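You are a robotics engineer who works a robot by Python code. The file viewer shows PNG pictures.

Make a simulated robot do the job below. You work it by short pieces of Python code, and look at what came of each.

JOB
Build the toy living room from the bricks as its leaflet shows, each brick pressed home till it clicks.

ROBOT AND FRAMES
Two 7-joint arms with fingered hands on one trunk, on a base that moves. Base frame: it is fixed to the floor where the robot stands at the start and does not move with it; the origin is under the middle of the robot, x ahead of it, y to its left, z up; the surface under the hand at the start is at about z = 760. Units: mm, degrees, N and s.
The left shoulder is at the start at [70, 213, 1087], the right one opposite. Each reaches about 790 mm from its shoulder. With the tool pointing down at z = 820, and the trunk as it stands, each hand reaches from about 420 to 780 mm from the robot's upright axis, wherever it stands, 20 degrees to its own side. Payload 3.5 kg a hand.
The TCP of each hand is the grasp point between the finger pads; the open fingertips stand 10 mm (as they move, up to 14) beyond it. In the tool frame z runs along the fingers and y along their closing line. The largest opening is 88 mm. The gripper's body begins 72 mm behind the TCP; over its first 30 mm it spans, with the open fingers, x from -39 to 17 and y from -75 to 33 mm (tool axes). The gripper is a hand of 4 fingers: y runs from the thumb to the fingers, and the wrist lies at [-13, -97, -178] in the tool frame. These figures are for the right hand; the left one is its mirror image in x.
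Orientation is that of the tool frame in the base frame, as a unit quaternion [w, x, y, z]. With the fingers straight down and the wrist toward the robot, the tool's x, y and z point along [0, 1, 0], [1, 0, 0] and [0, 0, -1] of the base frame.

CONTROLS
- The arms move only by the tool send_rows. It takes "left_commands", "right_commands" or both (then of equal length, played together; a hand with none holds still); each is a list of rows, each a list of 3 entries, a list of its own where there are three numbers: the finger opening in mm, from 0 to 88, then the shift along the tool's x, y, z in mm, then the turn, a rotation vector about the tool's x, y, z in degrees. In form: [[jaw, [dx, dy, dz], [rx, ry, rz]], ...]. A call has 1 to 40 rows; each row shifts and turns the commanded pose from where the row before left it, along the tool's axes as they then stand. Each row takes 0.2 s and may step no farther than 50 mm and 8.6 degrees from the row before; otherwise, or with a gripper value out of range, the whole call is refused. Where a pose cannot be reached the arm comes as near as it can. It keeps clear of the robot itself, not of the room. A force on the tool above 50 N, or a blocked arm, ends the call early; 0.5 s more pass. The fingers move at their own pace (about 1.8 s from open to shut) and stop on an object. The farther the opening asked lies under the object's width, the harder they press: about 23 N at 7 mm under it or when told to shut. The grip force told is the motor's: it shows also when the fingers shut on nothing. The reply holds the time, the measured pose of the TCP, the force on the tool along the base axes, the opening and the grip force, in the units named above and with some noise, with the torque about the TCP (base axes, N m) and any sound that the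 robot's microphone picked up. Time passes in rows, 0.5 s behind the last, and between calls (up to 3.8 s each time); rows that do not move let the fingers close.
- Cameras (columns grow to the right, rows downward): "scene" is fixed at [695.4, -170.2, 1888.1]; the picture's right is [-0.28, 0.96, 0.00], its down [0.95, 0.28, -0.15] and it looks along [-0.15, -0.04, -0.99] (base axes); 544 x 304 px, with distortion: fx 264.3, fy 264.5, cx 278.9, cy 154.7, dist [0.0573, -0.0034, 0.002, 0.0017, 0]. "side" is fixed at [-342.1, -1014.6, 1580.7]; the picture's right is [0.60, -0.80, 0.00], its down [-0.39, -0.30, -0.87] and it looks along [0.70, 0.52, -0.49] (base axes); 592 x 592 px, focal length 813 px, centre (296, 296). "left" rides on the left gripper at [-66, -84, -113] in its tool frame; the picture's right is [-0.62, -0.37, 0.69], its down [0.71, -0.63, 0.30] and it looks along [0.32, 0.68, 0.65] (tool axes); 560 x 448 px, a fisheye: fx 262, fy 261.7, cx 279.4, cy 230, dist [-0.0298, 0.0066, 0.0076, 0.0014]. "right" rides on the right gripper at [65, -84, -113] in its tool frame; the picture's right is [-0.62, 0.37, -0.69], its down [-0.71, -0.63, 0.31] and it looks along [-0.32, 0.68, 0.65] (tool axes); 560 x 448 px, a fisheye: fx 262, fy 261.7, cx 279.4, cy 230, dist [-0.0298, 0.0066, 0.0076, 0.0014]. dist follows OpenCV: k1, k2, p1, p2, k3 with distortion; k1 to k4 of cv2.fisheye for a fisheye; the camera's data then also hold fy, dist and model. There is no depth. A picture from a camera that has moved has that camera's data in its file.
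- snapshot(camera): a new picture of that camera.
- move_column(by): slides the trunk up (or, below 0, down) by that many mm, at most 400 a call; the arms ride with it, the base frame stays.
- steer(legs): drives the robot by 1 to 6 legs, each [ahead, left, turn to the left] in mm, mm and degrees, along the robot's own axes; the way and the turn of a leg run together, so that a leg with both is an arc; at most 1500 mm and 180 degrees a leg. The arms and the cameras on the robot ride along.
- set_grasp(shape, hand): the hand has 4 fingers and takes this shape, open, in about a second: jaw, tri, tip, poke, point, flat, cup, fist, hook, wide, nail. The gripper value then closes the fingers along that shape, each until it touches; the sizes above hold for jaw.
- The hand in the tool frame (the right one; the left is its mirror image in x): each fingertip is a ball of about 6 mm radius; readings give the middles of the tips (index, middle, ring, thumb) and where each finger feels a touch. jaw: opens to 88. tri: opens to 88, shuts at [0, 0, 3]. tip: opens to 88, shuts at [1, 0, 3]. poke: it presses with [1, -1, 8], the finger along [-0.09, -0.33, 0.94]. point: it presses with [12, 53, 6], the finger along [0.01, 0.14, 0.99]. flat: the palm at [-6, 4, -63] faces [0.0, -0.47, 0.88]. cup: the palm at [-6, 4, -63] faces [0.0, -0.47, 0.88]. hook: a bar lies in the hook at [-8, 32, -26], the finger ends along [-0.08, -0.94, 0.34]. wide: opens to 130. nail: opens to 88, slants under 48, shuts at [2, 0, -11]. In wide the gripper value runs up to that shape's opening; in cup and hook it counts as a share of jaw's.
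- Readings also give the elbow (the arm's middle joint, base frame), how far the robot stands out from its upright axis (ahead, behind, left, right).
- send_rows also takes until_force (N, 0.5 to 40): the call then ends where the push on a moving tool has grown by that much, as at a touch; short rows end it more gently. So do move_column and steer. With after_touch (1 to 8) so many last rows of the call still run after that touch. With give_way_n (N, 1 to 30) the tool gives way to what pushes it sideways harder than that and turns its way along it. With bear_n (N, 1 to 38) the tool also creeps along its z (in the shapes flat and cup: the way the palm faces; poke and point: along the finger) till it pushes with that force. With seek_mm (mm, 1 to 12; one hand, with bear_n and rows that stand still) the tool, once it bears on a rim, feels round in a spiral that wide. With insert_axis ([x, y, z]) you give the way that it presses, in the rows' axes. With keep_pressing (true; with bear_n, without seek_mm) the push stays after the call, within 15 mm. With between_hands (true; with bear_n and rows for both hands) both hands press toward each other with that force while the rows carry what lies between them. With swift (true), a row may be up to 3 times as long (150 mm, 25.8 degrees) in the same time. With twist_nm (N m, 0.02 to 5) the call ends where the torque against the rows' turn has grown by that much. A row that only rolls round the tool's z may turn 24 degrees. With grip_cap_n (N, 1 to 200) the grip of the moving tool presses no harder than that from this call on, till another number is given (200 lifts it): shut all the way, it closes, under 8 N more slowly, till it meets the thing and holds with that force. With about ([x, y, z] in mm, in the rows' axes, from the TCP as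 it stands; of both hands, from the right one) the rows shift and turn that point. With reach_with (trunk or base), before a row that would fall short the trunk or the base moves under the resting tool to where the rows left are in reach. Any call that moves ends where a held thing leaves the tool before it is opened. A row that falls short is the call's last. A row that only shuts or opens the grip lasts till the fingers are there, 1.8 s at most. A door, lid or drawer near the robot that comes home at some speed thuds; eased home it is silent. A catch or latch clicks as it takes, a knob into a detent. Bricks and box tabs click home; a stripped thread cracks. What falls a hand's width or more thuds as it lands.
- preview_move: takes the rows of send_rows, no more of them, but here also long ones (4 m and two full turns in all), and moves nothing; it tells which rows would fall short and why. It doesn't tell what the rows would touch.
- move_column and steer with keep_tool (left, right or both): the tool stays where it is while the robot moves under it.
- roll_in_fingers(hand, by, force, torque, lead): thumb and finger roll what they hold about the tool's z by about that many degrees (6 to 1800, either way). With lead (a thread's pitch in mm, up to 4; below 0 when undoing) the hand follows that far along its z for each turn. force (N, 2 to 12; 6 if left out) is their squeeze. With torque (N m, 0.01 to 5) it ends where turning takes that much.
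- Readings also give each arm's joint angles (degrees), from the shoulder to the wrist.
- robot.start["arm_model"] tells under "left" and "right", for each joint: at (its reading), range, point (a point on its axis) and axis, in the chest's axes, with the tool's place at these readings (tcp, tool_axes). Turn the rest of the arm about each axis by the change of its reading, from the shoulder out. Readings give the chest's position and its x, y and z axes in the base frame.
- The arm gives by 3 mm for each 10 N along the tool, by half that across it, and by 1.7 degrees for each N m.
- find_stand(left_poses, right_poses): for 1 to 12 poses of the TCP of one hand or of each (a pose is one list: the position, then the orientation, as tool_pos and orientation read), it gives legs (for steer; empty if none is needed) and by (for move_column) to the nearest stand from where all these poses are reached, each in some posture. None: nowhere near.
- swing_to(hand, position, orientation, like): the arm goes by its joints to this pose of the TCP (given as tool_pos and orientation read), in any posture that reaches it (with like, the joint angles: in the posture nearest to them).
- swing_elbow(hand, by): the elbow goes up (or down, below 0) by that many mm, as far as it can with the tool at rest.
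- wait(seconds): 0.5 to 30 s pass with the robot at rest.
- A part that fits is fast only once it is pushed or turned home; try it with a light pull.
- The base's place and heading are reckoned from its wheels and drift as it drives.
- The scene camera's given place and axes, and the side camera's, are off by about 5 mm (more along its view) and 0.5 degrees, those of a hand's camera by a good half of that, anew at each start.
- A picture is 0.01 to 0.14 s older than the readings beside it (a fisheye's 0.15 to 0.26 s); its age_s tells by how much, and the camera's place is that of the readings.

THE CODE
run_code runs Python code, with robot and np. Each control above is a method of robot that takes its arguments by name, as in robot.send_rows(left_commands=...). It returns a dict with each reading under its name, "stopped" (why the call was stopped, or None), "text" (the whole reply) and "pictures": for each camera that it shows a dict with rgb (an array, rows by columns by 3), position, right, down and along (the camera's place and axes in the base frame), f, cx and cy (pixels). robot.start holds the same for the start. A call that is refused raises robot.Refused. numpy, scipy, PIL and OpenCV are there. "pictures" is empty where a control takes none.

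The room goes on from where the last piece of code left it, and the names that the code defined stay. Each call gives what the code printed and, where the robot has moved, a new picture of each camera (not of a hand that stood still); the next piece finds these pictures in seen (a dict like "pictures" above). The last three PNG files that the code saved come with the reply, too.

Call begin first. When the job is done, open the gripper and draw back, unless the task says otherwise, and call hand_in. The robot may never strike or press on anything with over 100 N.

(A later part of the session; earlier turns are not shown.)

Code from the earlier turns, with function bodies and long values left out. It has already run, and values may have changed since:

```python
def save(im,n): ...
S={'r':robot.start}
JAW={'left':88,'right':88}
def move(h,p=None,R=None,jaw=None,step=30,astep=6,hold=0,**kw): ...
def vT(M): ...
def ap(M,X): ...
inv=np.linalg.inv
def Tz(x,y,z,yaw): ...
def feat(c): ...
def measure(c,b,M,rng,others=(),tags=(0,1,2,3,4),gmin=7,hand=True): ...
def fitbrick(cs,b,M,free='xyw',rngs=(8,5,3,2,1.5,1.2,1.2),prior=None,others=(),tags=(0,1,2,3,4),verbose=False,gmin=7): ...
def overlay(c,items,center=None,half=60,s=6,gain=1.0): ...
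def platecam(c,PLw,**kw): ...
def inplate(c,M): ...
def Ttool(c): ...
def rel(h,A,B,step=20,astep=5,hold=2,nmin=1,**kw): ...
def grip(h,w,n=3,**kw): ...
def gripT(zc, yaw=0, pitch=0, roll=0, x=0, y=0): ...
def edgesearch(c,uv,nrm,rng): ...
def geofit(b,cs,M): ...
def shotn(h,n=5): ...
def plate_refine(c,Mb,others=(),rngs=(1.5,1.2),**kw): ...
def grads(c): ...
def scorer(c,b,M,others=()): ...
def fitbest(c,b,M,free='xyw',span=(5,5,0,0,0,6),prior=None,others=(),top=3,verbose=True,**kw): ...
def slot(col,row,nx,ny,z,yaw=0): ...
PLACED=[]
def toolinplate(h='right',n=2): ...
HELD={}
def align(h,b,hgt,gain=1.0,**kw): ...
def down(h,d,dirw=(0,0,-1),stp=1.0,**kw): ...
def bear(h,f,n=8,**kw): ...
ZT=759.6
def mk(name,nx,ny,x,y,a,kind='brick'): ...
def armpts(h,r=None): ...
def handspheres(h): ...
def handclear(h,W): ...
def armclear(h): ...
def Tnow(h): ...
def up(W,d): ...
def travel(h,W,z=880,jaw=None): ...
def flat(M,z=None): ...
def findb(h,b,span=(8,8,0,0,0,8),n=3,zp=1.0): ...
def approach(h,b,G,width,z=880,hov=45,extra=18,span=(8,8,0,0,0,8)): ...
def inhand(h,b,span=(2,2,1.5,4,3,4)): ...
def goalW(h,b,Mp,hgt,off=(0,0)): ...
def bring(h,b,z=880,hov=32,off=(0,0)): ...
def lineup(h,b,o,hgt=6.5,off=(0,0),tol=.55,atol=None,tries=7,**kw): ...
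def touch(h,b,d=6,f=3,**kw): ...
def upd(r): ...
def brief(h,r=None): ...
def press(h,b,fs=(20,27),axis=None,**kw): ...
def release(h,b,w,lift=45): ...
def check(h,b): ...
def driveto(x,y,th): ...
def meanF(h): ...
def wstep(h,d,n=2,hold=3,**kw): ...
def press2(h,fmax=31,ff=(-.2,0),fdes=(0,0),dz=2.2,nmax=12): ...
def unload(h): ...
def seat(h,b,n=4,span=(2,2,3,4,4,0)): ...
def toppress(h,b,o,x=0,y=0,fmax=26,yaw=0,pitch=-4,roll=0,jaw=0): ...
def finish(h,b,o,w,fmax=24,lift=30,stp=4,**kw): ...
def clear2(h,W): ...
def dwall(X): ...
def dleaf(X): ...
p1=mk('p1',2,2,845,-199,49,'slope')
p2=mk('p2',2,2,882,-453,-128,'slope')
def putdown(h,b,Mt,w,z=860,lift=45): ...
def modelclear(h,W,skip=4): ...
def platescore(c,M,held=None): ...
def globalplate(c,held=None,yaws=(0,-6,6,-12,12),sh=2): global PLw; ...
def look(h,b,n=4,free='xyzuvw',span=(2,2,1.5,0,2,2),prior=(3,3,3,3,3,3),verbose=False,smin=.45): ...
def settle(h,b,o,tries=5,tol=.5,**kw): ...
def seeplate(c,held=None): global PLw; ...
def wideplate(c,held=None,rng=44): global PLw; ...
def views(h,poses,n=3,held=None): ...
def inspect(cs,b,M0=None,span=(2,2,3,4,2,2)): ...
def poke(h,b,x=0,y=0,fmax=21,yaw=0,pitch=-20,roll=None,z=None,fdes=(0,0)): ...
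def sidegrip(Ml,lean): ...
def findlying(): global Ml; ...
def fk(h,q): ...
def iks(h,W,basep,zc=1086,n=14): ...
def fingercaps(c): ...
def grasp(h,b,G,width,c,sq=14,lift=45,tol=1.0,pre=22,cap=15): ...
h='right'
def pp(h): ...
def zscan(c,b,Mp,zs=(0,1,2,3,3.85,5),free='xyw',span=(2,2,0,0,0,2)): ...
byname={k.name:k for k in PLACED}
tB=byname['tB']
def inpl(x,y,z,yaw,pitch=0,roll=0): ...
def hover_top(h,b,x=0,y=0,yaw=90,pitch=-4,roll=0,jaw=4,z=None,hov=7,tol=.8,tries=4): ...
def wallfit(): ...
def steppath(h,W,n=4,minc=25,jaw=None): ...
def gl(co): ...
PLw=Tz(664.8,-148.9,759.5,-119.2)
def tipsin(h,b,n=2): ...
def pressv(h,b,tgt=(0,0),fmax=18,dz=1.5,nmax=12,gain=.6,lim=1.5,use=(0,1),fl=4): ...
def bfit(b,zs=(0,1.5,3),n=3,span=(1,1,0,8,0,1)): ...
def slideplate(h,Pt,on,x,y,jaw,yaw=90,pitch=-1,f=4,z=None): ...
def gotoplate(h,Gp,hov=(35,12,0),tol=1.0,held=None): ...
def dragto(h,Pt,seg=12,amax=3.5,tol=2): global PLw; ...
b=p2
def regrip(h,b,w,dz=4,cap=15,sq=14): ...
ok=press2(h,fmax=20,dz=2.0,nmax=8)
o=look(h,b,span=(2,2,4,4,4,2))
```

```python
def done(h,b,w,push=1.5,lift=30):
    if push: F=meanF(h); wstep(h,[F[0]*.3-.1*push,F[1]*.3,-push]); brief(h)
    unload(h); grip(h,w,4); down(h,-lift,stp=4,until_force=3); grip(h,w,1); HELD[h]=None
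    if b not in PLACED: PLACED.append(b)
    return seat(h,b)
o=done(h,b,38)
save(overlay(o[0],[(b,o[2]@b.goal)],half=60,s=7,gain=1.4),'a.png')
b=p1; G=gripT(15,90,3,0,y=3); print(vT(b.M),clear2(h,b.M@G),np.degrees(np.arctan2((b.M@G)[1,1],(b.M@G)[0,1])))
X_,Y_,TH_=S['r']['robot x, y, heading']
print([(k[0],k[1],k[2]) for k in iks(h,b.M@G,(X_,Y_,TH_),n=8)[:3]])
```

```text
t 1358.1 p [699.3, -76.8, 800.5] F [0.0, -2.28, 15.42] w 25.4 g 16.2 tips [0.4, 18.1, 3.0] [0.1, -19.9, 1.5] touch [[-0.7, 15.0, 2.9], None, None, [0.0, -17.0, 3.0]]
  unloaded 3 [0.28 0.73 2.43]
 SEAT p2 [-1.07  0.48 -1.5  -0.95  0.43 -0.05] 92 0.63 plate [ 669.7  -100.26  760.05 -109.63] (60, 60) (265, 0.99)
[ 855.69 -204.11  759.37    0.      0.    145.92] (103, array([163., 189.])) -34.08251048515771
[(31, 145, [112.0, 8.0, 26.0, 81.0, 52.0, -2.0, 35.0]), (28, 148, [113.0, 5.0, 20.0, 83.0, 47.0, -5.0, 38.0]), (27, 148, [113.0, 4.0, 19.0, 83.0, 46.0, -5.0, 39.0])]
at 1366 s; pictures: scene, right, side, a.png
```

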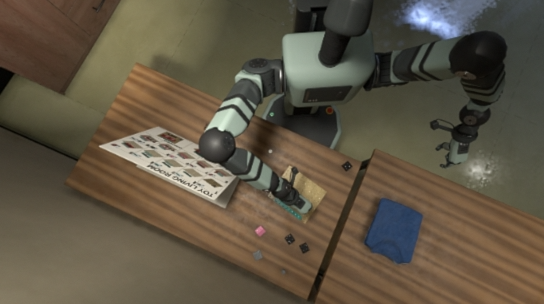

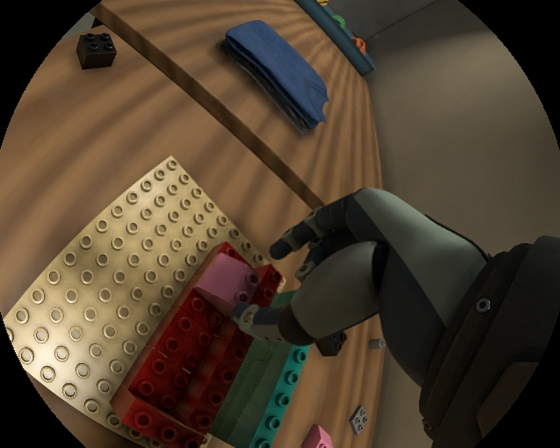

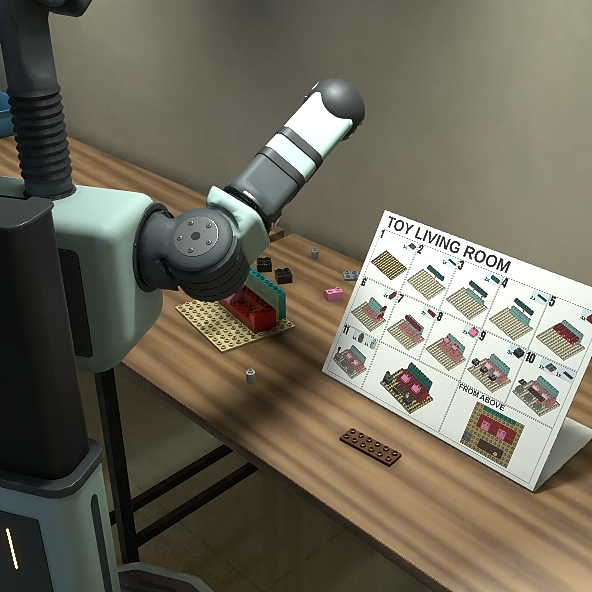

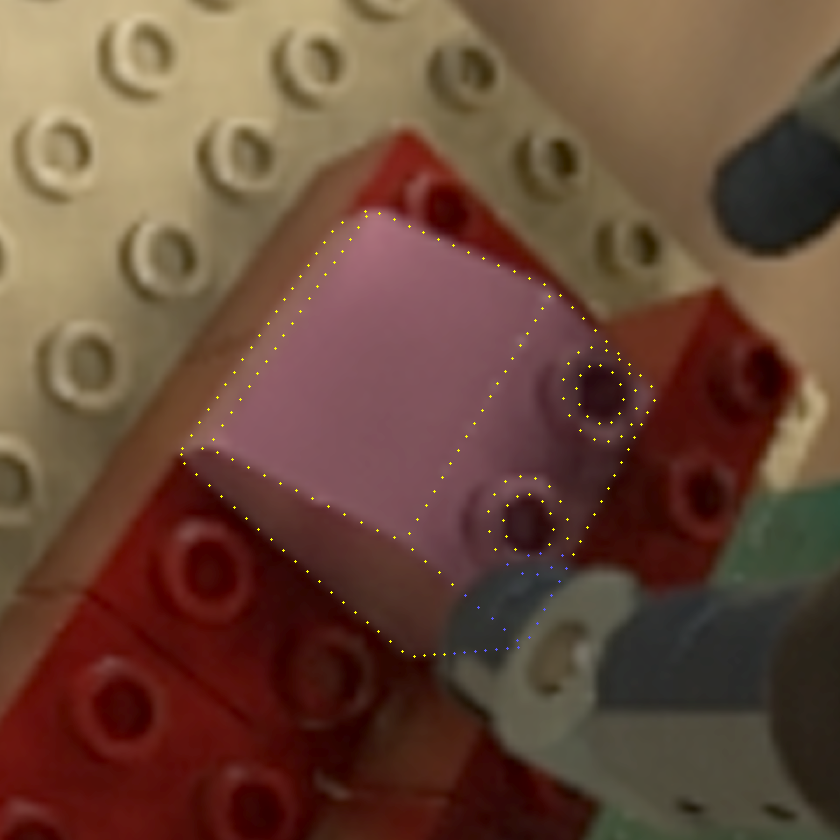

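```python
G=gripT(14.6,90,3,0,y=3)
move(h,Tnow(h)[:3,3]*[1,1,0]+[0,0,885],step=20)
W=b.M@G; Wh=W.copy(); Wh[2,3]=885; steppath(h,Wh,4,jaw=50)
c=approach(h,b,G,31.6,z=880,hov=45); print(S['r']['right_joint angles'])
o=grasp(h,b,G,31.6,c,sq=14,lift=50,cap=14)
save(overlay(o[0],[(b,o[1])],gain=1.2),'a.png')
```

```text
off [-0.5 -2.7 -1.6] [0. 0. 0.]
 step 0.25 [243. 160. 159. 157.] [136.2, 24.8, 28.9, 118.6, 20.0, 11.4, -31.6]
 step 0.5 [247. 170. 147. 150.] [135.6, 20.4, 28.5, 113.6, 32.8, 11.7, -6.1]
 step 0.75 [240. 180. 141. 141.] [132.1, 15.0, 28.7, 103.6, 46.0, 3.9, 16.5]
 step 1.0 [220. 179. 139. 104.] [125.8, 10.3, 27.5, 86.8, 57.0, -9.4, 30.2]
 clear [182. 152. 145. 105.]
 find p1 [ 851.27 -206.93  759.29  145.61] moved [ 2.08  4.81 -0.3 ] n 168 0.92 score 0.61
[116.8, 9.7, 27.3, 83.7, 54.9, -3.7, 32.8]
 find p1 [ 854.59 -206.96  759.06  145.45] moved [-2.76 -1.85 -0.17] n 165 0.87 score 0.61
 find p1 [ 854.25 -206.11  758.69  145.72] moved [ 0.77 -0.51  0.27] n 153 0.89 score 0.59
 tool off [-0.68 -0.79  0.7 ] F [ 0.19  0.13 -0.36] clear [157. 134. 146. 105.]
 t 1379.8 p [851.9, -208.8, 775.6] F [-0.11, -0.02, -0.04] w 24.9 g 14.0 tips [0.4, 18.1, 3.4] [0.6, -21.4, 2.0] touch [[0.6, 15.9, 2.0], None, None, [0.0, -17.1, 1.6]]
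p1 n 120 inl 0.8 rms 0.33 score 0.553 sd [0.27 0.19 0.41 0.61 0.53 0.4 ]
 slip [ 1.11  0.09  0.53  0.67  0.01 -0.28] w 24.9
 tips in brick [-18.93   3.29  11.57  20.43   3.23  15.1 ] tool y in brick [-1.   -0.   -0.05]
at 1382 s; pictures: scene, right, side, a.png
```

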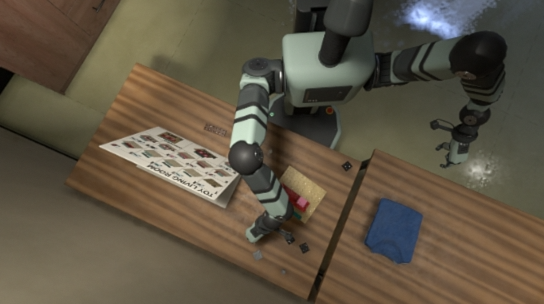

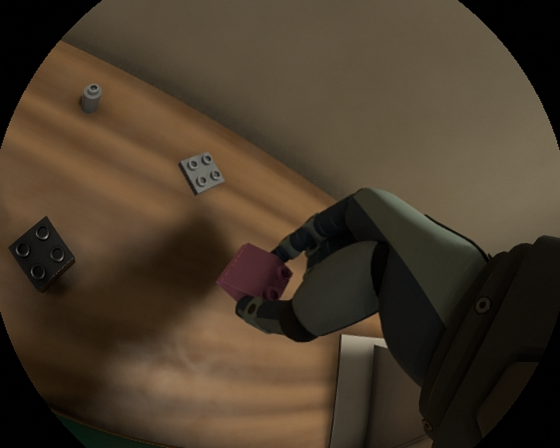

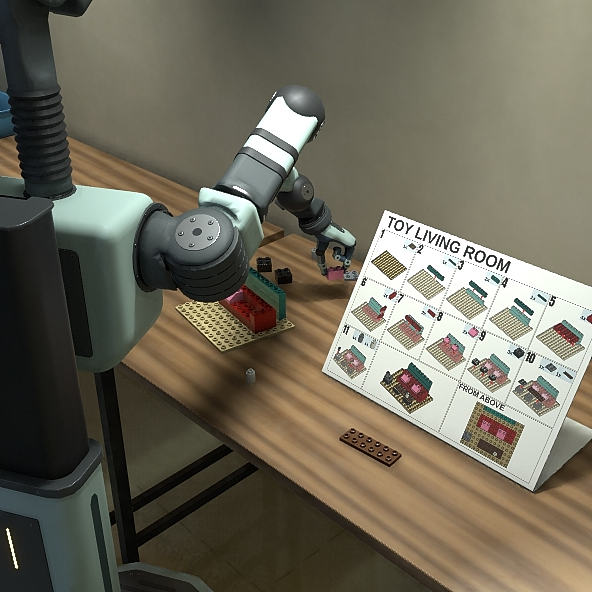

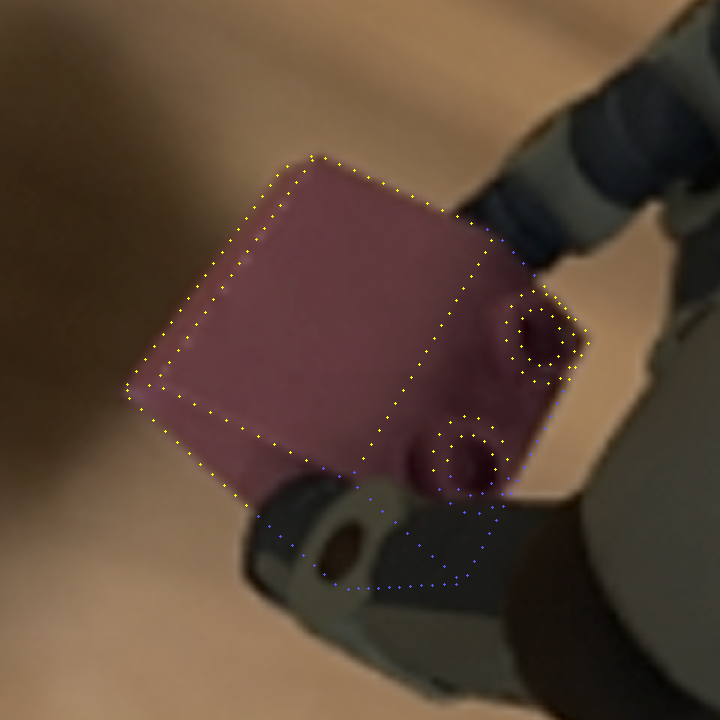

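```python
b.goal=slot(7,3,2,2,19.2)
o=bring(h,b,z=885,hov=34,off=(-2,-4)); print(armclear(h),S['r']['right_joint angles'])
o,ok=lineup(h,b,o,hgt=8,off=(-2,-3),tol=1.0,atol=1.5,tries=3); print('==',ok,vT(PLw)[[0,1,5]])
o,ok=lineup(h,b,o,hgt=6,off=(0,-.2),tol=.5,atol=1.2,tries=3); print('==',ok,vT(PLw)[[0,1,5]])
if ok:
    o=touch(h,b,d=6,f=2.5); grip(h,JAW[h],2); brief(h); zscan(o[0],b,o[2],zs=(2,3,3.85),free='xyuw')
save(overlay(o[0],[(b,o[1])],half=60,s=7,gain=1.4),'a.png')
```

```text
err [-2.24 -0.82 33.71 -1.26 -1.35  0.4 ] slip [ 0.2  0.2 -0.1 -0.6 -1.4  0.1] | n 125 0.83 0.6 | pl 67 0.99
[202. 108. 116. 117.] [130.6, 33.4, 24.9, 122.9, 9.2, 4.2, -65.3]
 err [-1.61 -3.65  8.35 -0.29  0.24  0.02] slip [-0.2  0.1 -0.2 -0.1  0.2  0.1] | n 123 0.87 0.61 | pl 66 1.0
== True [ 668.83 -100.4  -109.73]
 err [ 0.02 -0.14  5.95  0.12 -0.57  2.64] slip [ 0.4  0.8  0.5  0.2 -0.4  2.8] | n 133 0.84 0.62 | pl 65 1.0
 err [-0.45 -0.4   6.35  0.94 -0.24  0.15] slip [-0.   0.1 -0.3  0.7 -0.3 -0.5] | n 127 0.8 0.63 | pl 65 1.0
== True [ 670.93 -101.38 -109.52]
  [stopped: stopped in row 5 (right hand): the force on the tool changed by as much as was asked; the comma ]
 F [0.2, -0.3, 0.9]
 err [-1.05 -0.86  3.98 -0.48 -0.23 -2.5 ] slip [-0.1 -1.1  0.3 -1.5  0.1 -2.7] | n 121 0.87 0.61 | pl 65 0.99
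 t 1393.8 p [676.4, -135.7, 803.6] F [0.51, -0.18, 1.19] w 24.8 g 13.5 tips [0.4, 18.1, 3.4] [0.1, -21.0, 2.4] touch [[-0.5, 14.5, 3.3], None, None, [0.8, -16.6, 2.7]]
  z 2 [-2.28 -0.25  2.01 -1.99  0.03 -1.97] n 117 0.71 0.34 0.597
  z 3 [-1.7  -0.55  3.   -1.19  0.02 -2.19] n 119 0.85 0.28 0.607
  z 3.85 [-1.18 -0.82  3.85 -0.55  0.01 -2.43] n 121 0.9 0.26 0.611
at 1394 s; pictures: scene, right, side, a.png
```

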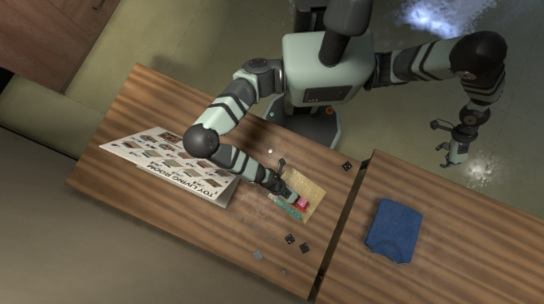

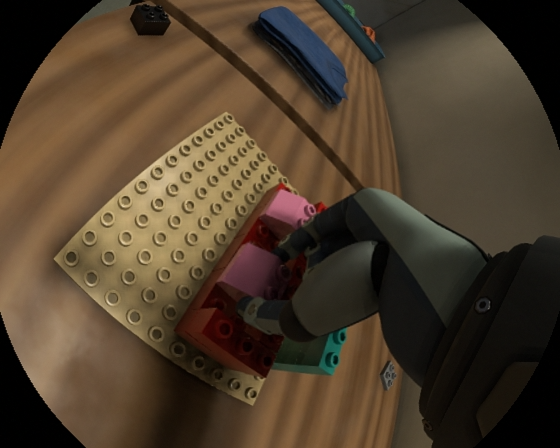

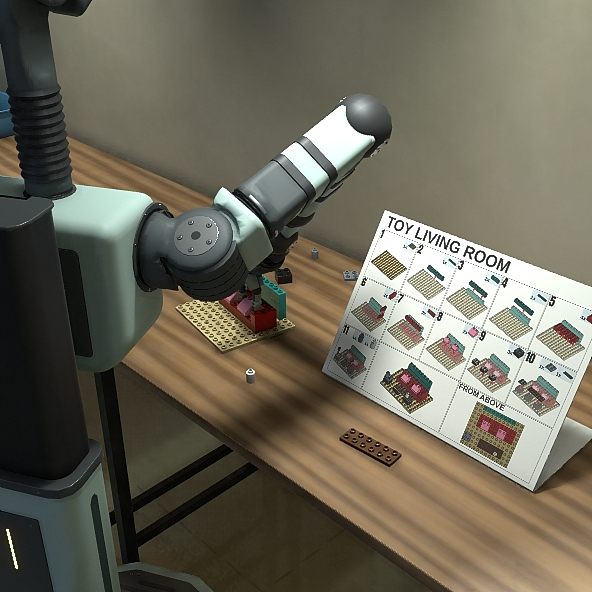

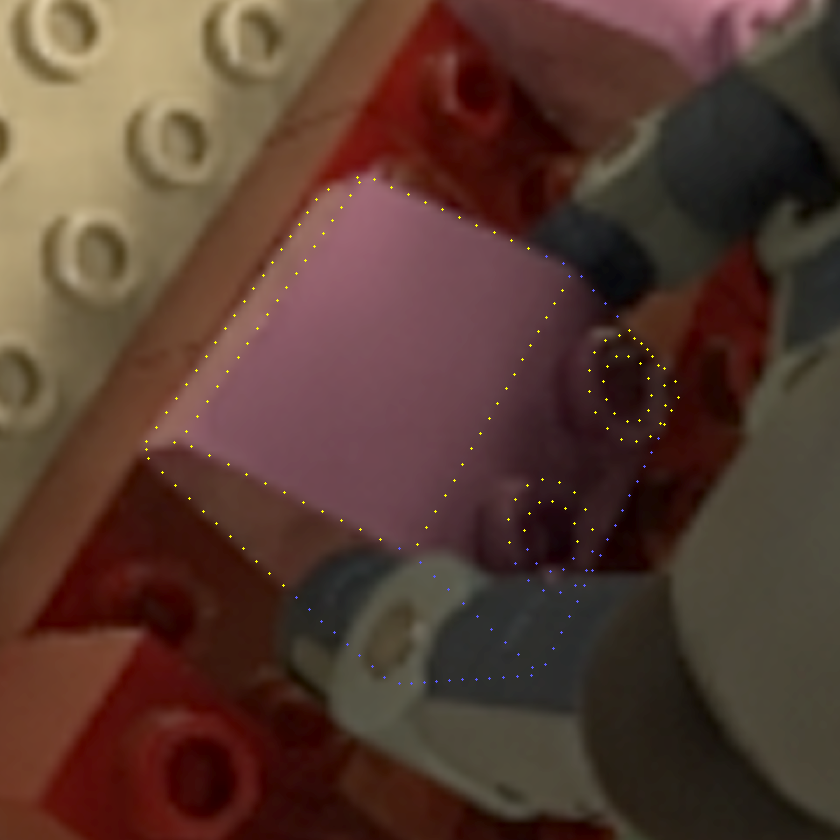

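```python
o,ok=settle(h,b,o,tries=5,tol=.45); print(ok,vT(PLw)[[0,1,5]]); brief(h)
zscan(o[0],b,o[2],zs=(2,3,3.85),free='xyuw')
```

```text
F [0.14 0.   0.1 ]
 err [ 0.03  0.25  3.97  0.73  0.27 -0.53] slip [-0.1 -0.  -0.1  1.1  0.3 -0.5] | n 134 0.87 0.62 | pl 65 0.99
True [ 668.54 -100.62 -109.55]
 t 1394.7 p [676.5, -136.7, 805.4] F [0.14, 0.0, 0.1] w 24.8 g 14.1 tips [0.4, 18.1, 3.4] [0.1, -21.0, 2.4] touch [[0.3, 14.9, 3.0], None, None, [-0.4, -16.7, 2.0]]
  z 2 [-1.08  0.83  2.   -0.63 -0.    0.14] n 129 0.74 0.35 0.599
  z 3 [-0.52  0.52  3.    0.13  0.   -0.11] n 128 0.82 0.32 0.614
  z 3.85 [ 0.01  0.29  3.85  0.67 -0.   -0.5 ] n 131 0.85 0.28 0.617
at 1395 s; pictures: scene, side
```

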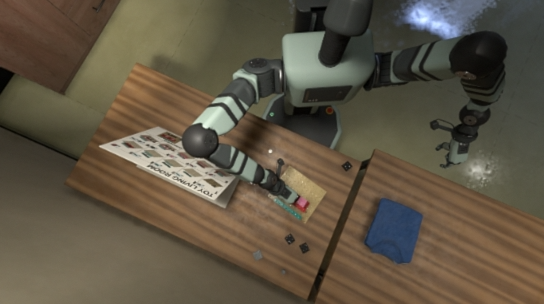

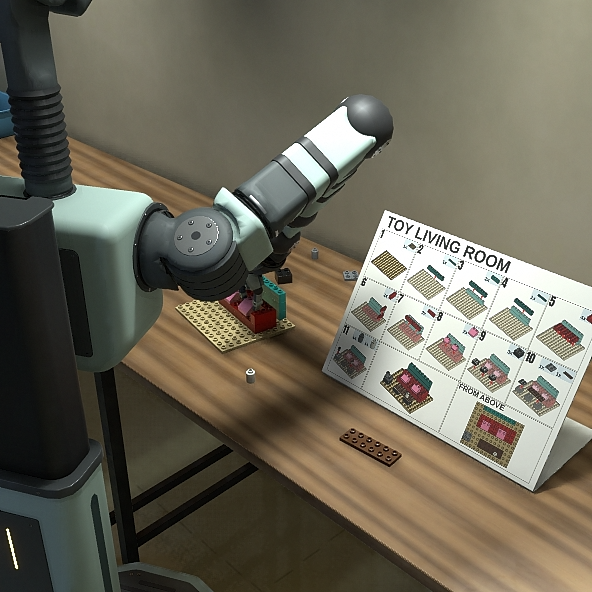

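```python
ok=press2(h,fmax=5,dz=1.2,nmax=4); o=look(h,b,span=(1,1,2,0,2,2))
if abs(o[3][:2]).max()<.8 and o[3][2]<3.6:
    ok=press2(h,fmax=18,dz=1.8,nmax=8); brief(h); print(ok)
    o=look(h,b,span=(2,2,4,4,4,2))
save(overlay(o[0],[(b,o[1])],half=60,s=7,gain=1.4),'a.png')
```

```text
press [[-0.5, 0.8, 1.4], [-0.1, -0.3, 4.1], [0.6, -0.7, 5.6]] travel 3.1
 err [ 0.06  0.13  3.18 -0.78 -0.27 -0.26] slip [ 0.3 -0.   1.2 -1.6 -0.6  0.4] | n 121 0.82 0.56 | pl 65 0.99
  HEARD click 1403.5
 press [[0.6, -1.8, 7.9], [0.9, 0.2, 7.8], [-0.0, 0.2, 8.6], [0.6, 0.1, 10.1], [1.0, -0.7, 12.6]] travel 9.0
 t 1403.5 p [675.8, -137.0, 799.2] F [1.05, -0.69, 12.65] w 25.0 g 13.9 tips [0.4, 18.1, 3.4] [-1.4, -19.9, 1.6] touch [[-1.0, 14.8, 3.6], None, None, [-1.2, -17.3, 2.2]]
True
 err [ 0.13 -0.01  0.14 -0.58 -0.52  0.02] slip [-0.   0.2  0.8  0.1 -0.5  0.3] | n 96 0.81 0.57 | pl 65 0.98
at 1404 s; pictures: scene, right, side, a.png
```

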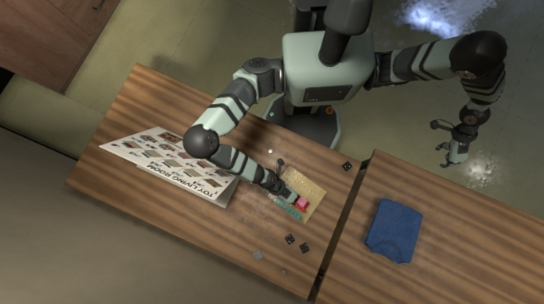

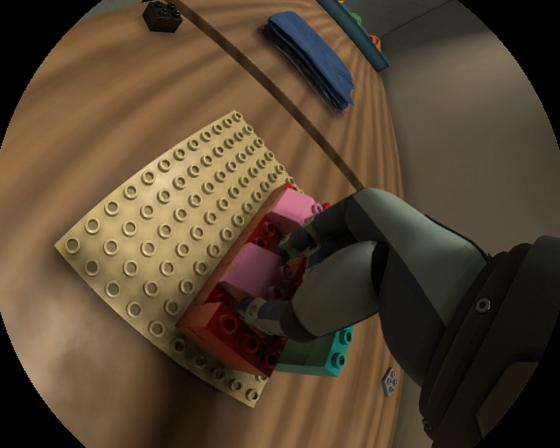

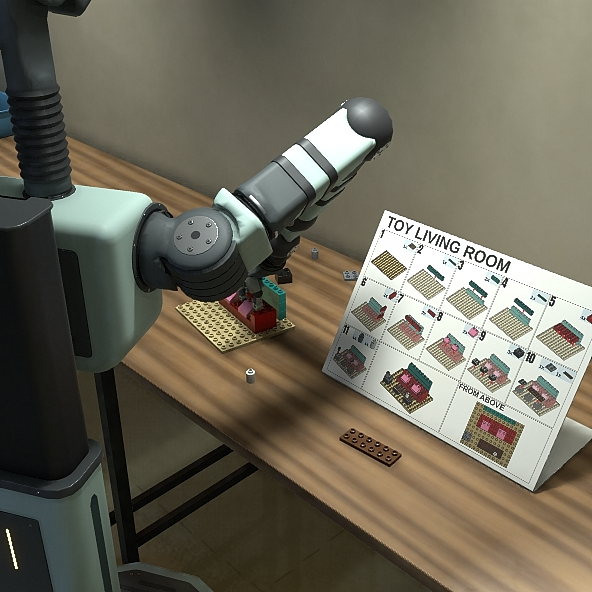

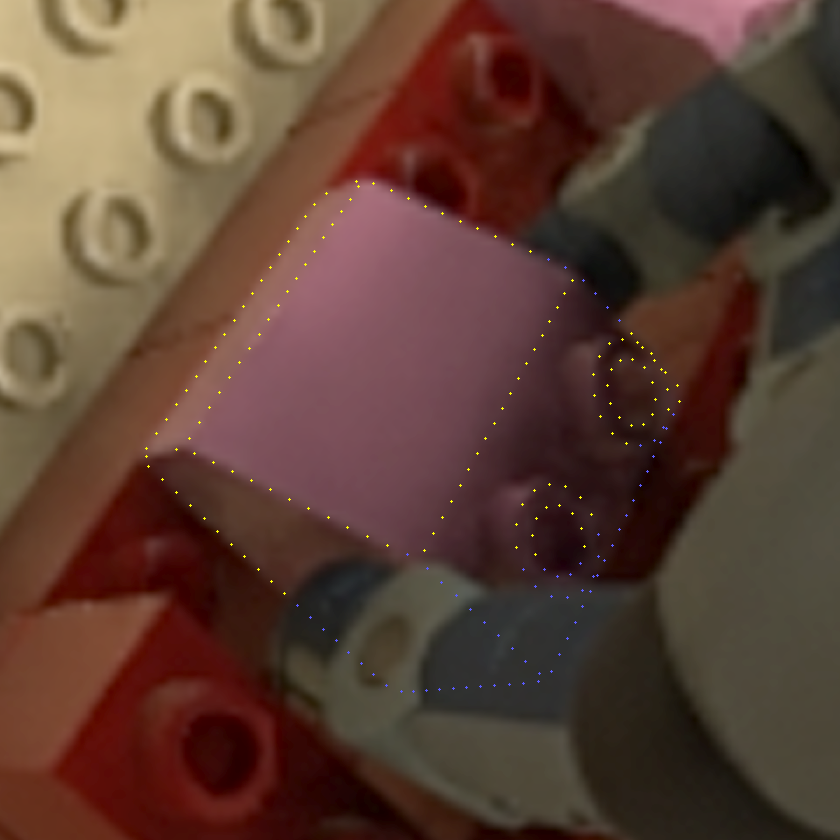

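```python
F=meanF(h); wstep(h,[F[0]*.3-.1,F[1]*.3,-1.2]); brief(h)
unload(h); F=meanF(h)
if F[2]>1: wstep(h,[0,0,F[2]*.5]); brief(h)
grip(h,32,4); brief(h); down(h,-30,stp=3,until_force=3); HELD[h]=None; PLACED.append(b)
down(h,-25,stp=8); grip(h,60,3)
cs=views(h,[(-20,20,100,90,0),(-50,-10,100,130,0),(-40,10,100,55,0)],n=4)
for k in (p1,p2,byname['a2'],tB): inspect(cs,k,M0=k.goal)
print(vT(PLw))
ims=[overlay(c,[],center=np.array([0,20,35.]),half=90,s=3.5,gain=1.3) if False else overlay(c,[],center=np.array([0,20,35.]),half=100,s=3,gain=1.3) for c in cs]
save(np.hstack(ims),'a.png')
```

```text
t 1404.6 p [675.8, -137.0, 799.0] F [0.3, -1.08, 17.02] w 25.2 g 13.9 tips [0.4, 18.1, 3.4] [-1.4, -19.9, 1.6] touch [[-1.2, 15.3, 4.2], None, None, [-0.5, -17.9, 2.9]]
  unloaded 3 [-0.7  -0.61  1.66]
 t 1409.0 p [677.6, -138.2, 799.5] F [-1.09, -1.12, 1.68] w 24.9 g 13.8 tips [0.4, 18.1, 3.4] [0.0, -19.8, 1.8] touch [[-0.3, 14.6, 2.9], None, None, [-0.7, -16.9, 1.8]]
 t 1410.4 p [677.7, -138.0, 799.4] F [-0.33, -0.36, 1.85] w 33.2 g 0.0 tips [-0.1, 20.8, 3.6] [-0.4, -24.2, 2.6] touch [[-0.4, 22.7, 10.5], None, None, [-0.3, -32.4, -2.7]]
 INSPECT p1 [-0.06  0.27 -0.38 -0.27  0.91  0.55] n 320 0.84 0.64
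 INSPECT p2 [ 0.14  0.1  -0.1  -0.34 -0.38 -0.32] n 297 0.85 0.58
 INSPECT a2 [ 0.08  0.46 -0.47  0.62  0.48 -1.78] n 442 0.78 0.68
 INSPECT tB [-0.08  0.43 -0.45  1.02  0.4   0.18] n 712 0.82 0.72
[ 668.19 -102.38  759.56   -0.08   -0.26 -109.5 ]
at 1423 s; pictures: scene, right, side, a.png
```

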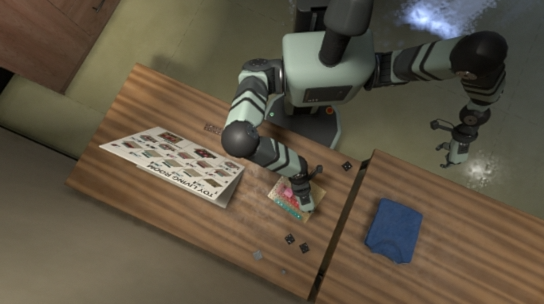

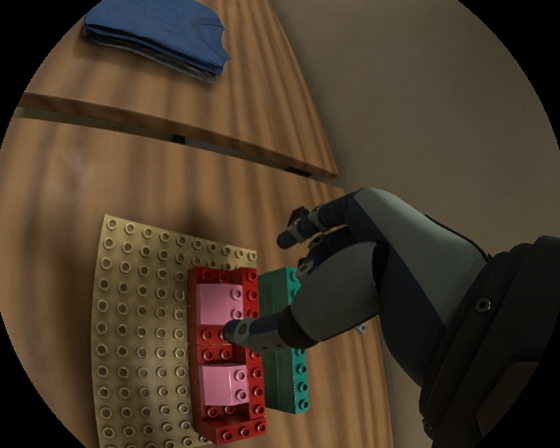

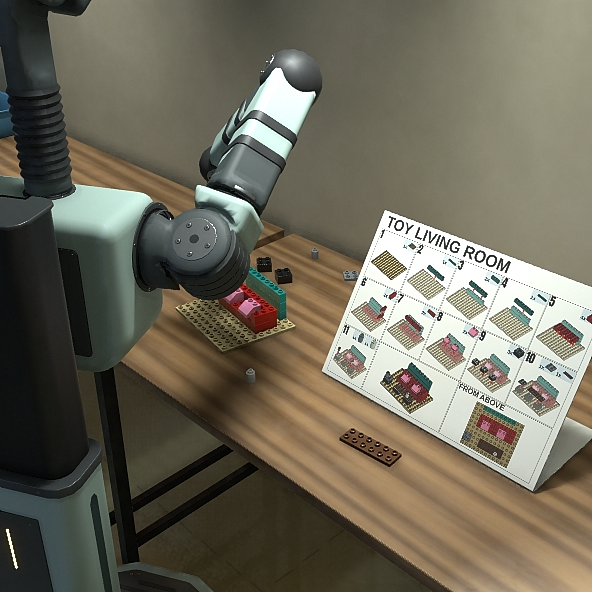

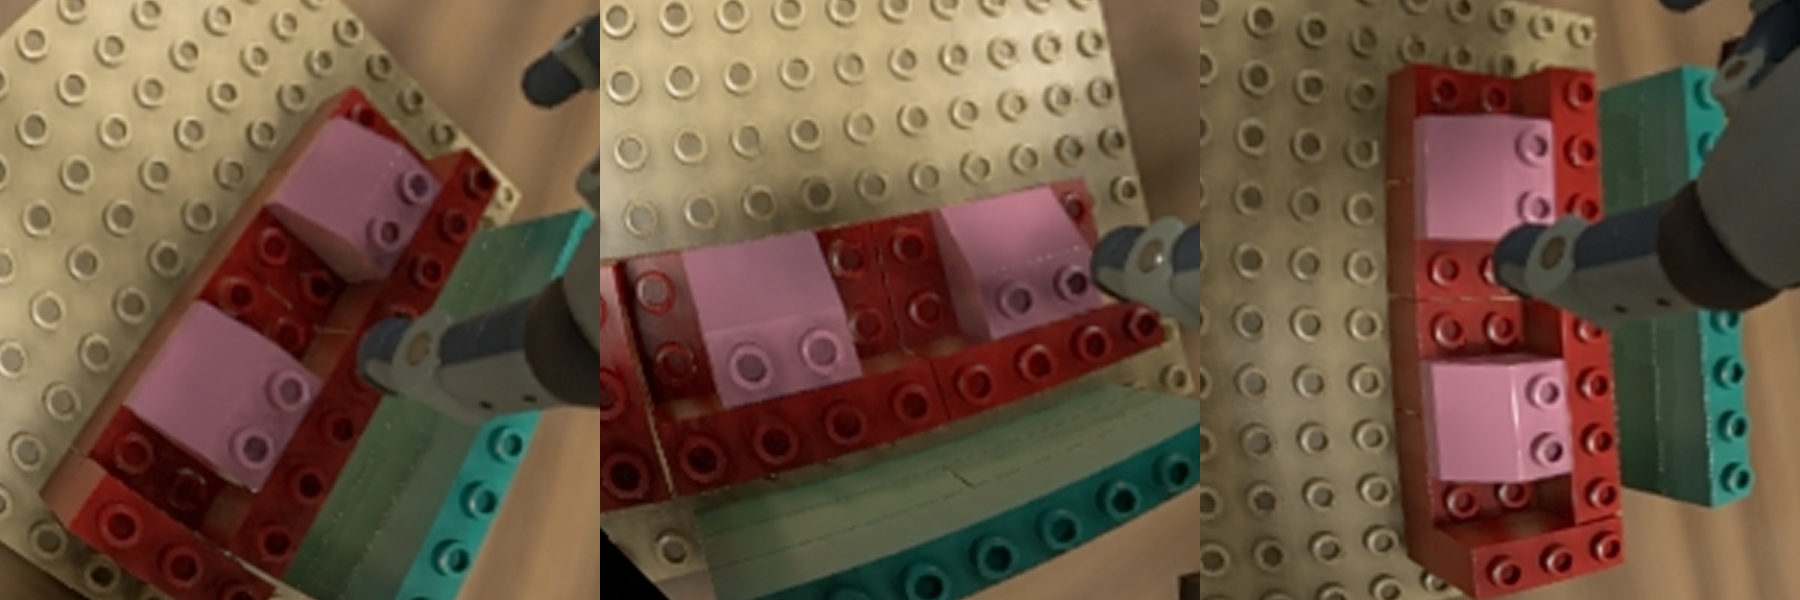

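```python
k1=mk('k1',2,2,849,-82,51-90); k2=mk('k2',2,2,866,-17,42.6-90); k3=mk('k3',2,2,492,70,45-90)
b=k1; G=gripT(14.5,0,0,0); print(clear2(h,b.M@G),np.degrees(np.arctan2((b.M@G)[1,1],(b.M@G)[0,1])))
c=approach(h,b,G,31.6,z=885,hov=45); print(S['r']['right_joint angles'])
M,info=fitbest(c,k2,flat(k2.M,ZT),free='xyw',span=(8,8,0,0,0,8)); k2.M=M; print(vT(M))
save(overlay(c,[(b,b.M),(k2,k2.M)],half=80,s=5,gain=1.8),'a.png')
```

```text
(125, array([126., 101.])) 50.999999999999986
 clear [147.  95. 124. 123.]
 find k1 [850.42 -81.57 759.33 -39.23] moved [ 0.83  1.23 -0.23] n 217 0.84 score 0.58
[114.2, 20.0, 29.7, 82.0, 9.7, -6.1, -48.9]
k2 n 202 inl 0.87 rms 0.29 score 0.664 sd [0.07 0.08 0.3 ]
[866.49 -16.02 759.6    0.     0.   -47.16]
at 1426 s; pictures: scene, right, side, a.png
```

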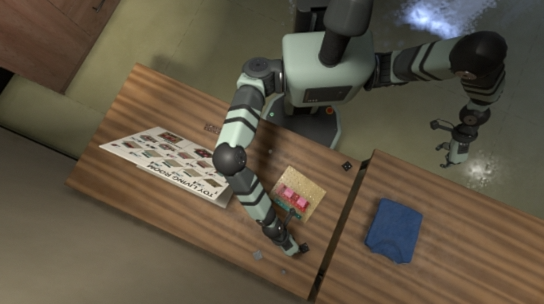

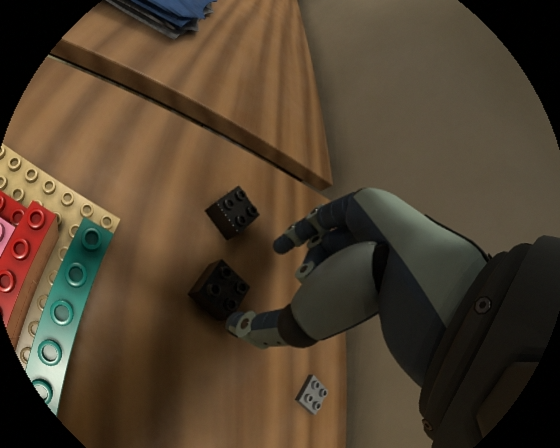

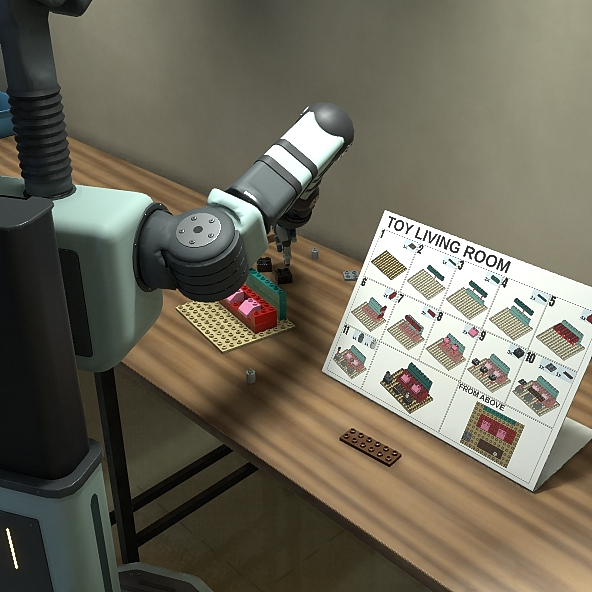

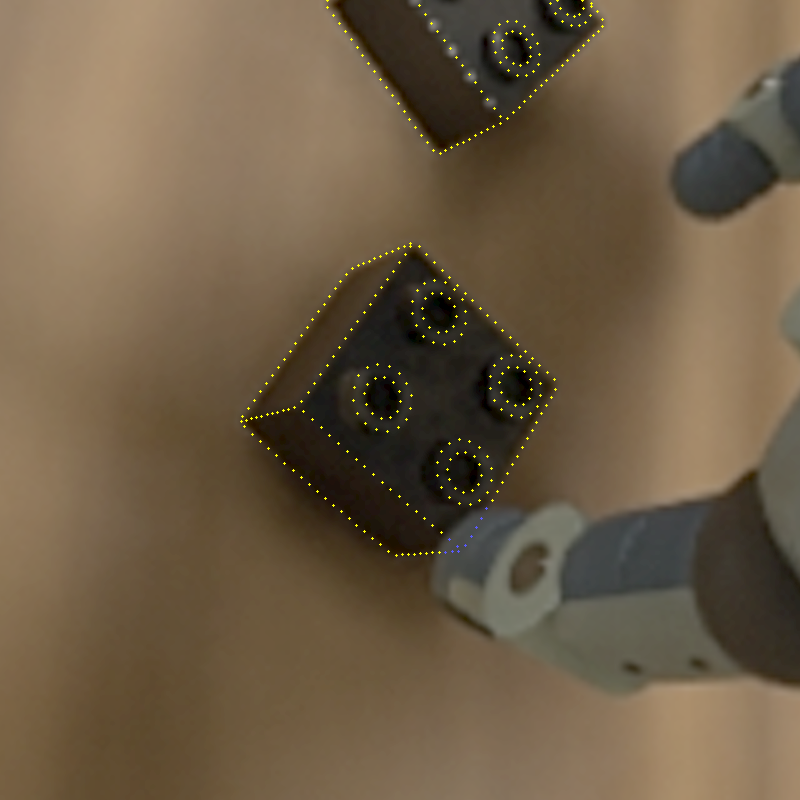

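```python
grip(h,45,2); c=shotn(h,1)
o=grasp(h,b,G,31.6,c,sq=14,lift=50,cap=15)
b.goal=slot(0,7,2,2,0,90)
o=bring(h,b,z=885,hov=25); print(armclear(h),S['r']['right_joint angles'])
o,ok=lineup(h,b,o,hgt=6,tol=.5,atol=1.3,tries=5); print('==',ok,vT(PLw)[[0,1,5]])
save(overlay(o[0],[(b,o[1]),(b,o[2]@b.goal,(0,255,0))],half=70,s=6,gain=1.6),'a.png')
```

```text
find k1 [849.86 -81.87 759.58 -39.32] moved [-0.24 -0.58 -0.09] n 200 0.8 score 0.62
 find k1 [850.46 -81.17 759.   -39.56] moved [ 0.02  0.93 -0.24] n 174 0.76 score 0.57
 tool off [ 0.19 -0.94  0.  ] F [-0.08 -0.11 -0.16] clear [121.  80. 121. 124.]
 t 1432.8 p [850.2, -81.3, 776.3] F [-0.02, 0.16, -0.05] w 27.2 g 14.8 tips [-1.2, 18.4, 2.9] [-1.0, -19.0, 1.8] touch [[-0.9, 16.0, 3.4], None, None, [0.4, -14.8, 1.7]]
k1 n 145 inl 0.83 rms 0.31 score 0.58 sd [0.2  0.35 0.46 0.56 0.34 0.29]
 slip [ 0.96 -0.45  0.22 -0.77 -0.66 -0.89] w 27.2
 tips in brick [ -0.1   18.3   14.08   0.33 -19.1   14.96] tool y in brick [-0.02  1.    0.01]
 err [-3.91 -0.43 22.75 -0.11  2.71 -4.64] slip [-3.1 -0.1 -0.9  0.2  2.7 -4.7] | n 137 0.72 0.57 | pl 36 0.99
[187. 173. 205. 221.] [119.0, 12.5, 35.4, 113.4, 7.9, 13.6, -51.0]
 err [ 0.96  0.29  6.55 -0.35 -0.34  2.52] slip [ 1.1  0.4  0.1 -0.2 -0.5  2.6] | n 149 0.82 0.58 | pl 33 1.0
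 err [ 1.16 -0.25  6.31  0.6  -1.28  1.09] slip [ 1.3  0.   0.4  0.6 -1.2  0.3] | n 143 0.76 0.55 | pl 34 1.0
 err [ 1.2  -0.27  5.59 -0.21 -0.55  0.83] slip [ 0.4  0.3 -0.4 -0.2 -0.1  0.7] | n 140 0.76 0.58 | pl 33 1.0
 err [ 0.54  0.2   6.04  0.14 -0.5   0.27] slip [-0.  -0.1  0.2  0.  -0.2 -0.1] | n 139 0.79 0.58 | pl 33 1.0
 err [ 0.43 -0.9   6.53 -0.77 -0.04  4.37] slip [-0.1  0.  -0.1 -0.6 -0.   4.1] | n 147 0.76 0.58 | pl 31 1.0
== False [ 668.99 -102.08 -109.56]
at 1444 s; pictures: scene, right, side, a.png
```

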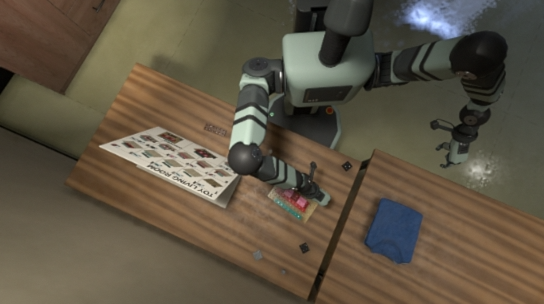

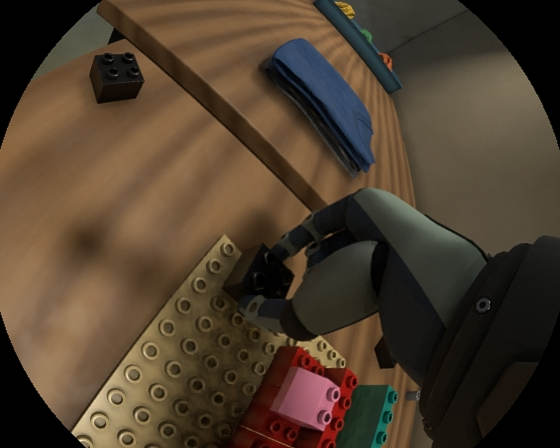

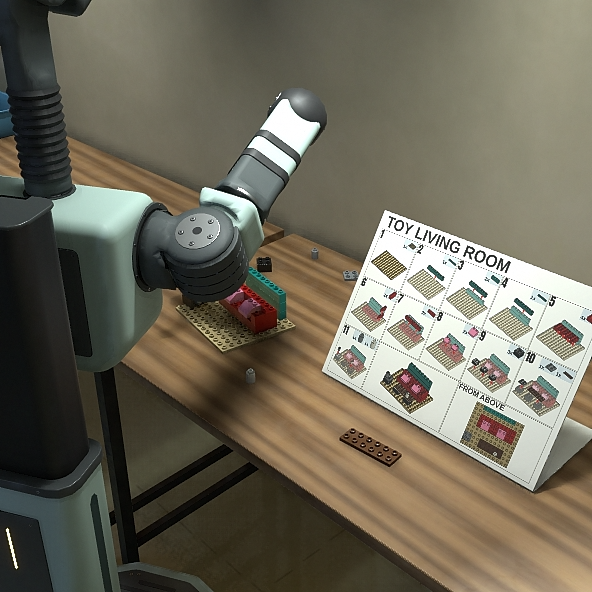

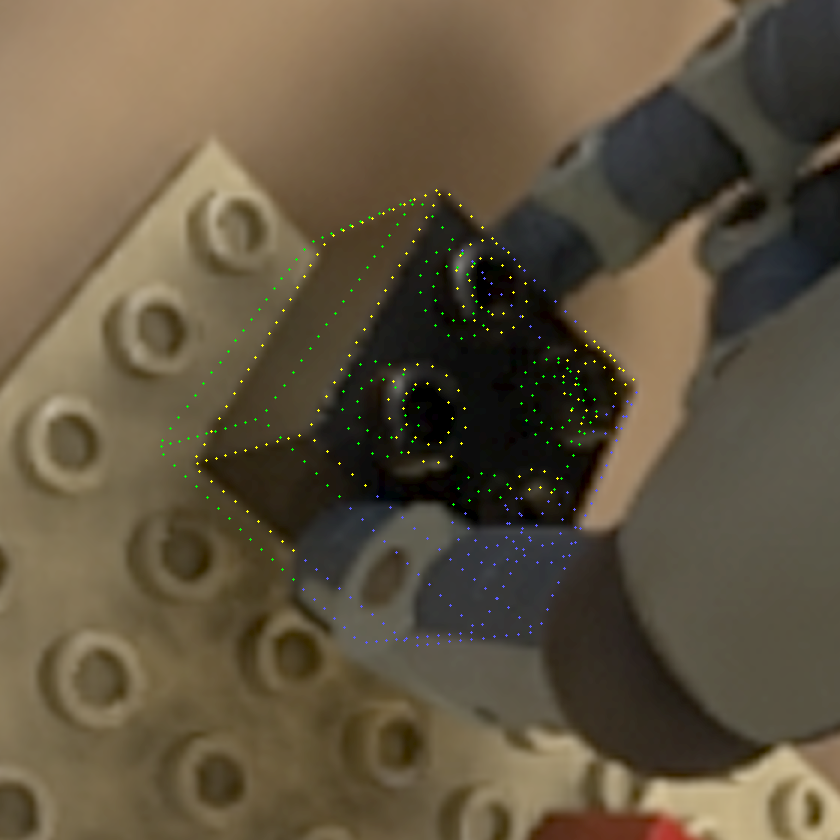

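```python
grip(h,JAW[h],3,grip_cap_n=7); o=look(h,b)
o,ok=lineup(h,b,o,hgt=6,tol=.5,atol=1.5,tries=5); print('==',ok,vT(PLw)[[0,1,5]])
if ok:
    o=touch(h,b,d=6,f=2.5); o,ok=settle(h,b,o,tries=4,tol=.45); print(ok); brief(h)
if ok:
    press2(h,fmax=4.5,dz=1.1,nmax=4); o=look(h,b,span=(1,1,2,0,2,2))
save(overlay(o[0],[(b,o[1])],half=70,s=6,gain=1.6),'a.png')
```

```text
err [ 0.97 -1.37  6.65 -0.74 -0.28  4.74] slip [ 0.4 -0.6  0.1 -0.  -0.2  0.4] | n 139 0.76 0.57 | pl 31 1.0
 err [-0.16 -0.36  6.36 -0.1   0.23 -0.45] slip [-0.4  0.2 -0.2  0.3  0.1 -1.4] | n 151 0.8 0.58 | pl 32 1.0
== True [ 668.   -101.77 -109.6 ]
  [stopped: stopped in row 6 (right hand): the force on the tool changed by as much as was asked; the comma ]
 F [0.3, 0.5, 0.5]
 err [ 0.12  0.27  3.07  1.13  0.09 -0.25] slip [-0.   0.5  0.8  1.2 -0.1  0.3] | n 140 0.74 0.58 | pl 30 1.0
True
 t 1447.2 p [648.9, -12.0, 785.1] F [0.3, 0.5, 0.5] w 29.3 g 6.6 tips [-0.4, 19.5, 2.3] [-0.1, -19.6, 2.2] touch [[0.3, 15.8, 3.3], None, None, [0.0, -15.9, 1.6]]
 press [[0.0, -0.6, 3.2], [-0.7, -0.9, 5.1]] travel 1.9
 err [ 0.05  0.18  2.96  0.31 -0.32 -0.43] slip [ 0.2 -0.9  0.9 -1.  -0.4 -0.3] | n 153 0.77 0.61 | pl 31 0.99
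at 1449 s; pictures: scene, right, side, a.png
```

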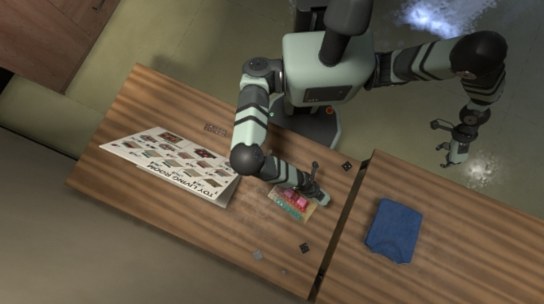

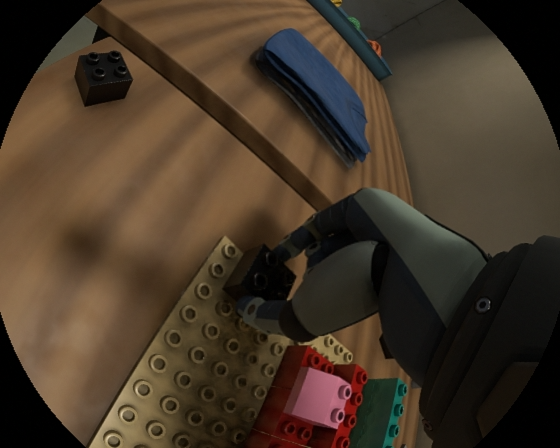

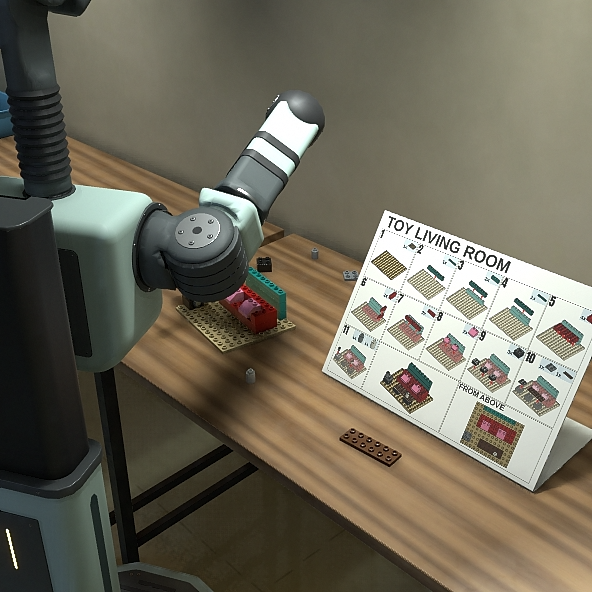

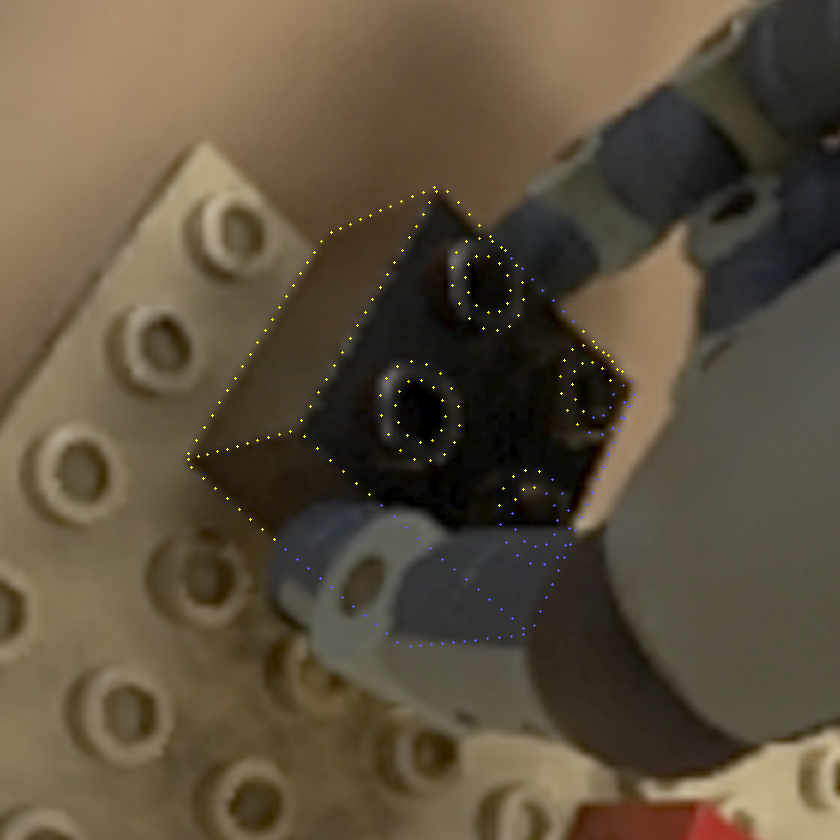

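```python
grip(h,JAW[h],2,grip_cap_n=14)
ok=press2(h,fmax=18,dz=1.8,nmax=8); brief(h); print(ok)
o=look(h,b,span=(2,2,4,4,4,2))
if ok: o=done(h,b,40,push=1.3)
save(overlay(o[0],[(b,o[2]@b.goal)],half=70,s=6,gain=1.6),'a.png')
```

```text
HEARD click 1455.6
 press [[-0.4, -1.6, 7.2], [-0.0, -0.0, 8.0], [0.1, 0.1, 9.3], [0.2, -1.1, 10.6], [0.6, -1.8, 12.9]] travel 9.0
 t 1455.6 p [647.5, -10.4, 780.1] F [0.62, -1.77, 12.91] w 27.1 g 13.9 tips [0.5, 19.2, 2.8] [0.5, -19.7, 1.8] touch [[0.0, 15.8, 3.6], None, None, [0.4, -16.2, 1.7]]
True
 err [ 0.03  0.19 -0.03  0.31 -0.21 -0.26] slip [-0.   0.4  1.2 -0.4  0.2  0.3] | n 147 0.75 0.6 | pl 29 1.0
 t 1456.7 p [647.4, -10.5, 779.9] F [0.95, -1.12, 14.88] w 27.2 g 14.4 tips [0.5, 19.2, 2.8] [0.5, -19.7, 1.8] touch [[0.2, 16.1, 3.4], None, None, [0.8, -16.0, 1.6]]
  unloaded 4 [0.08 0.64 1.63]
 SEAT k1 [ 0.01  0.32 -0.33  0.28  0.3  -0.09] 205 0.62 plate [ 667.33 -103.15  760.51 -109.42] (33, 33) (121, 1.0)
at 1465 s; pictures: scene, right, side, a.png
```

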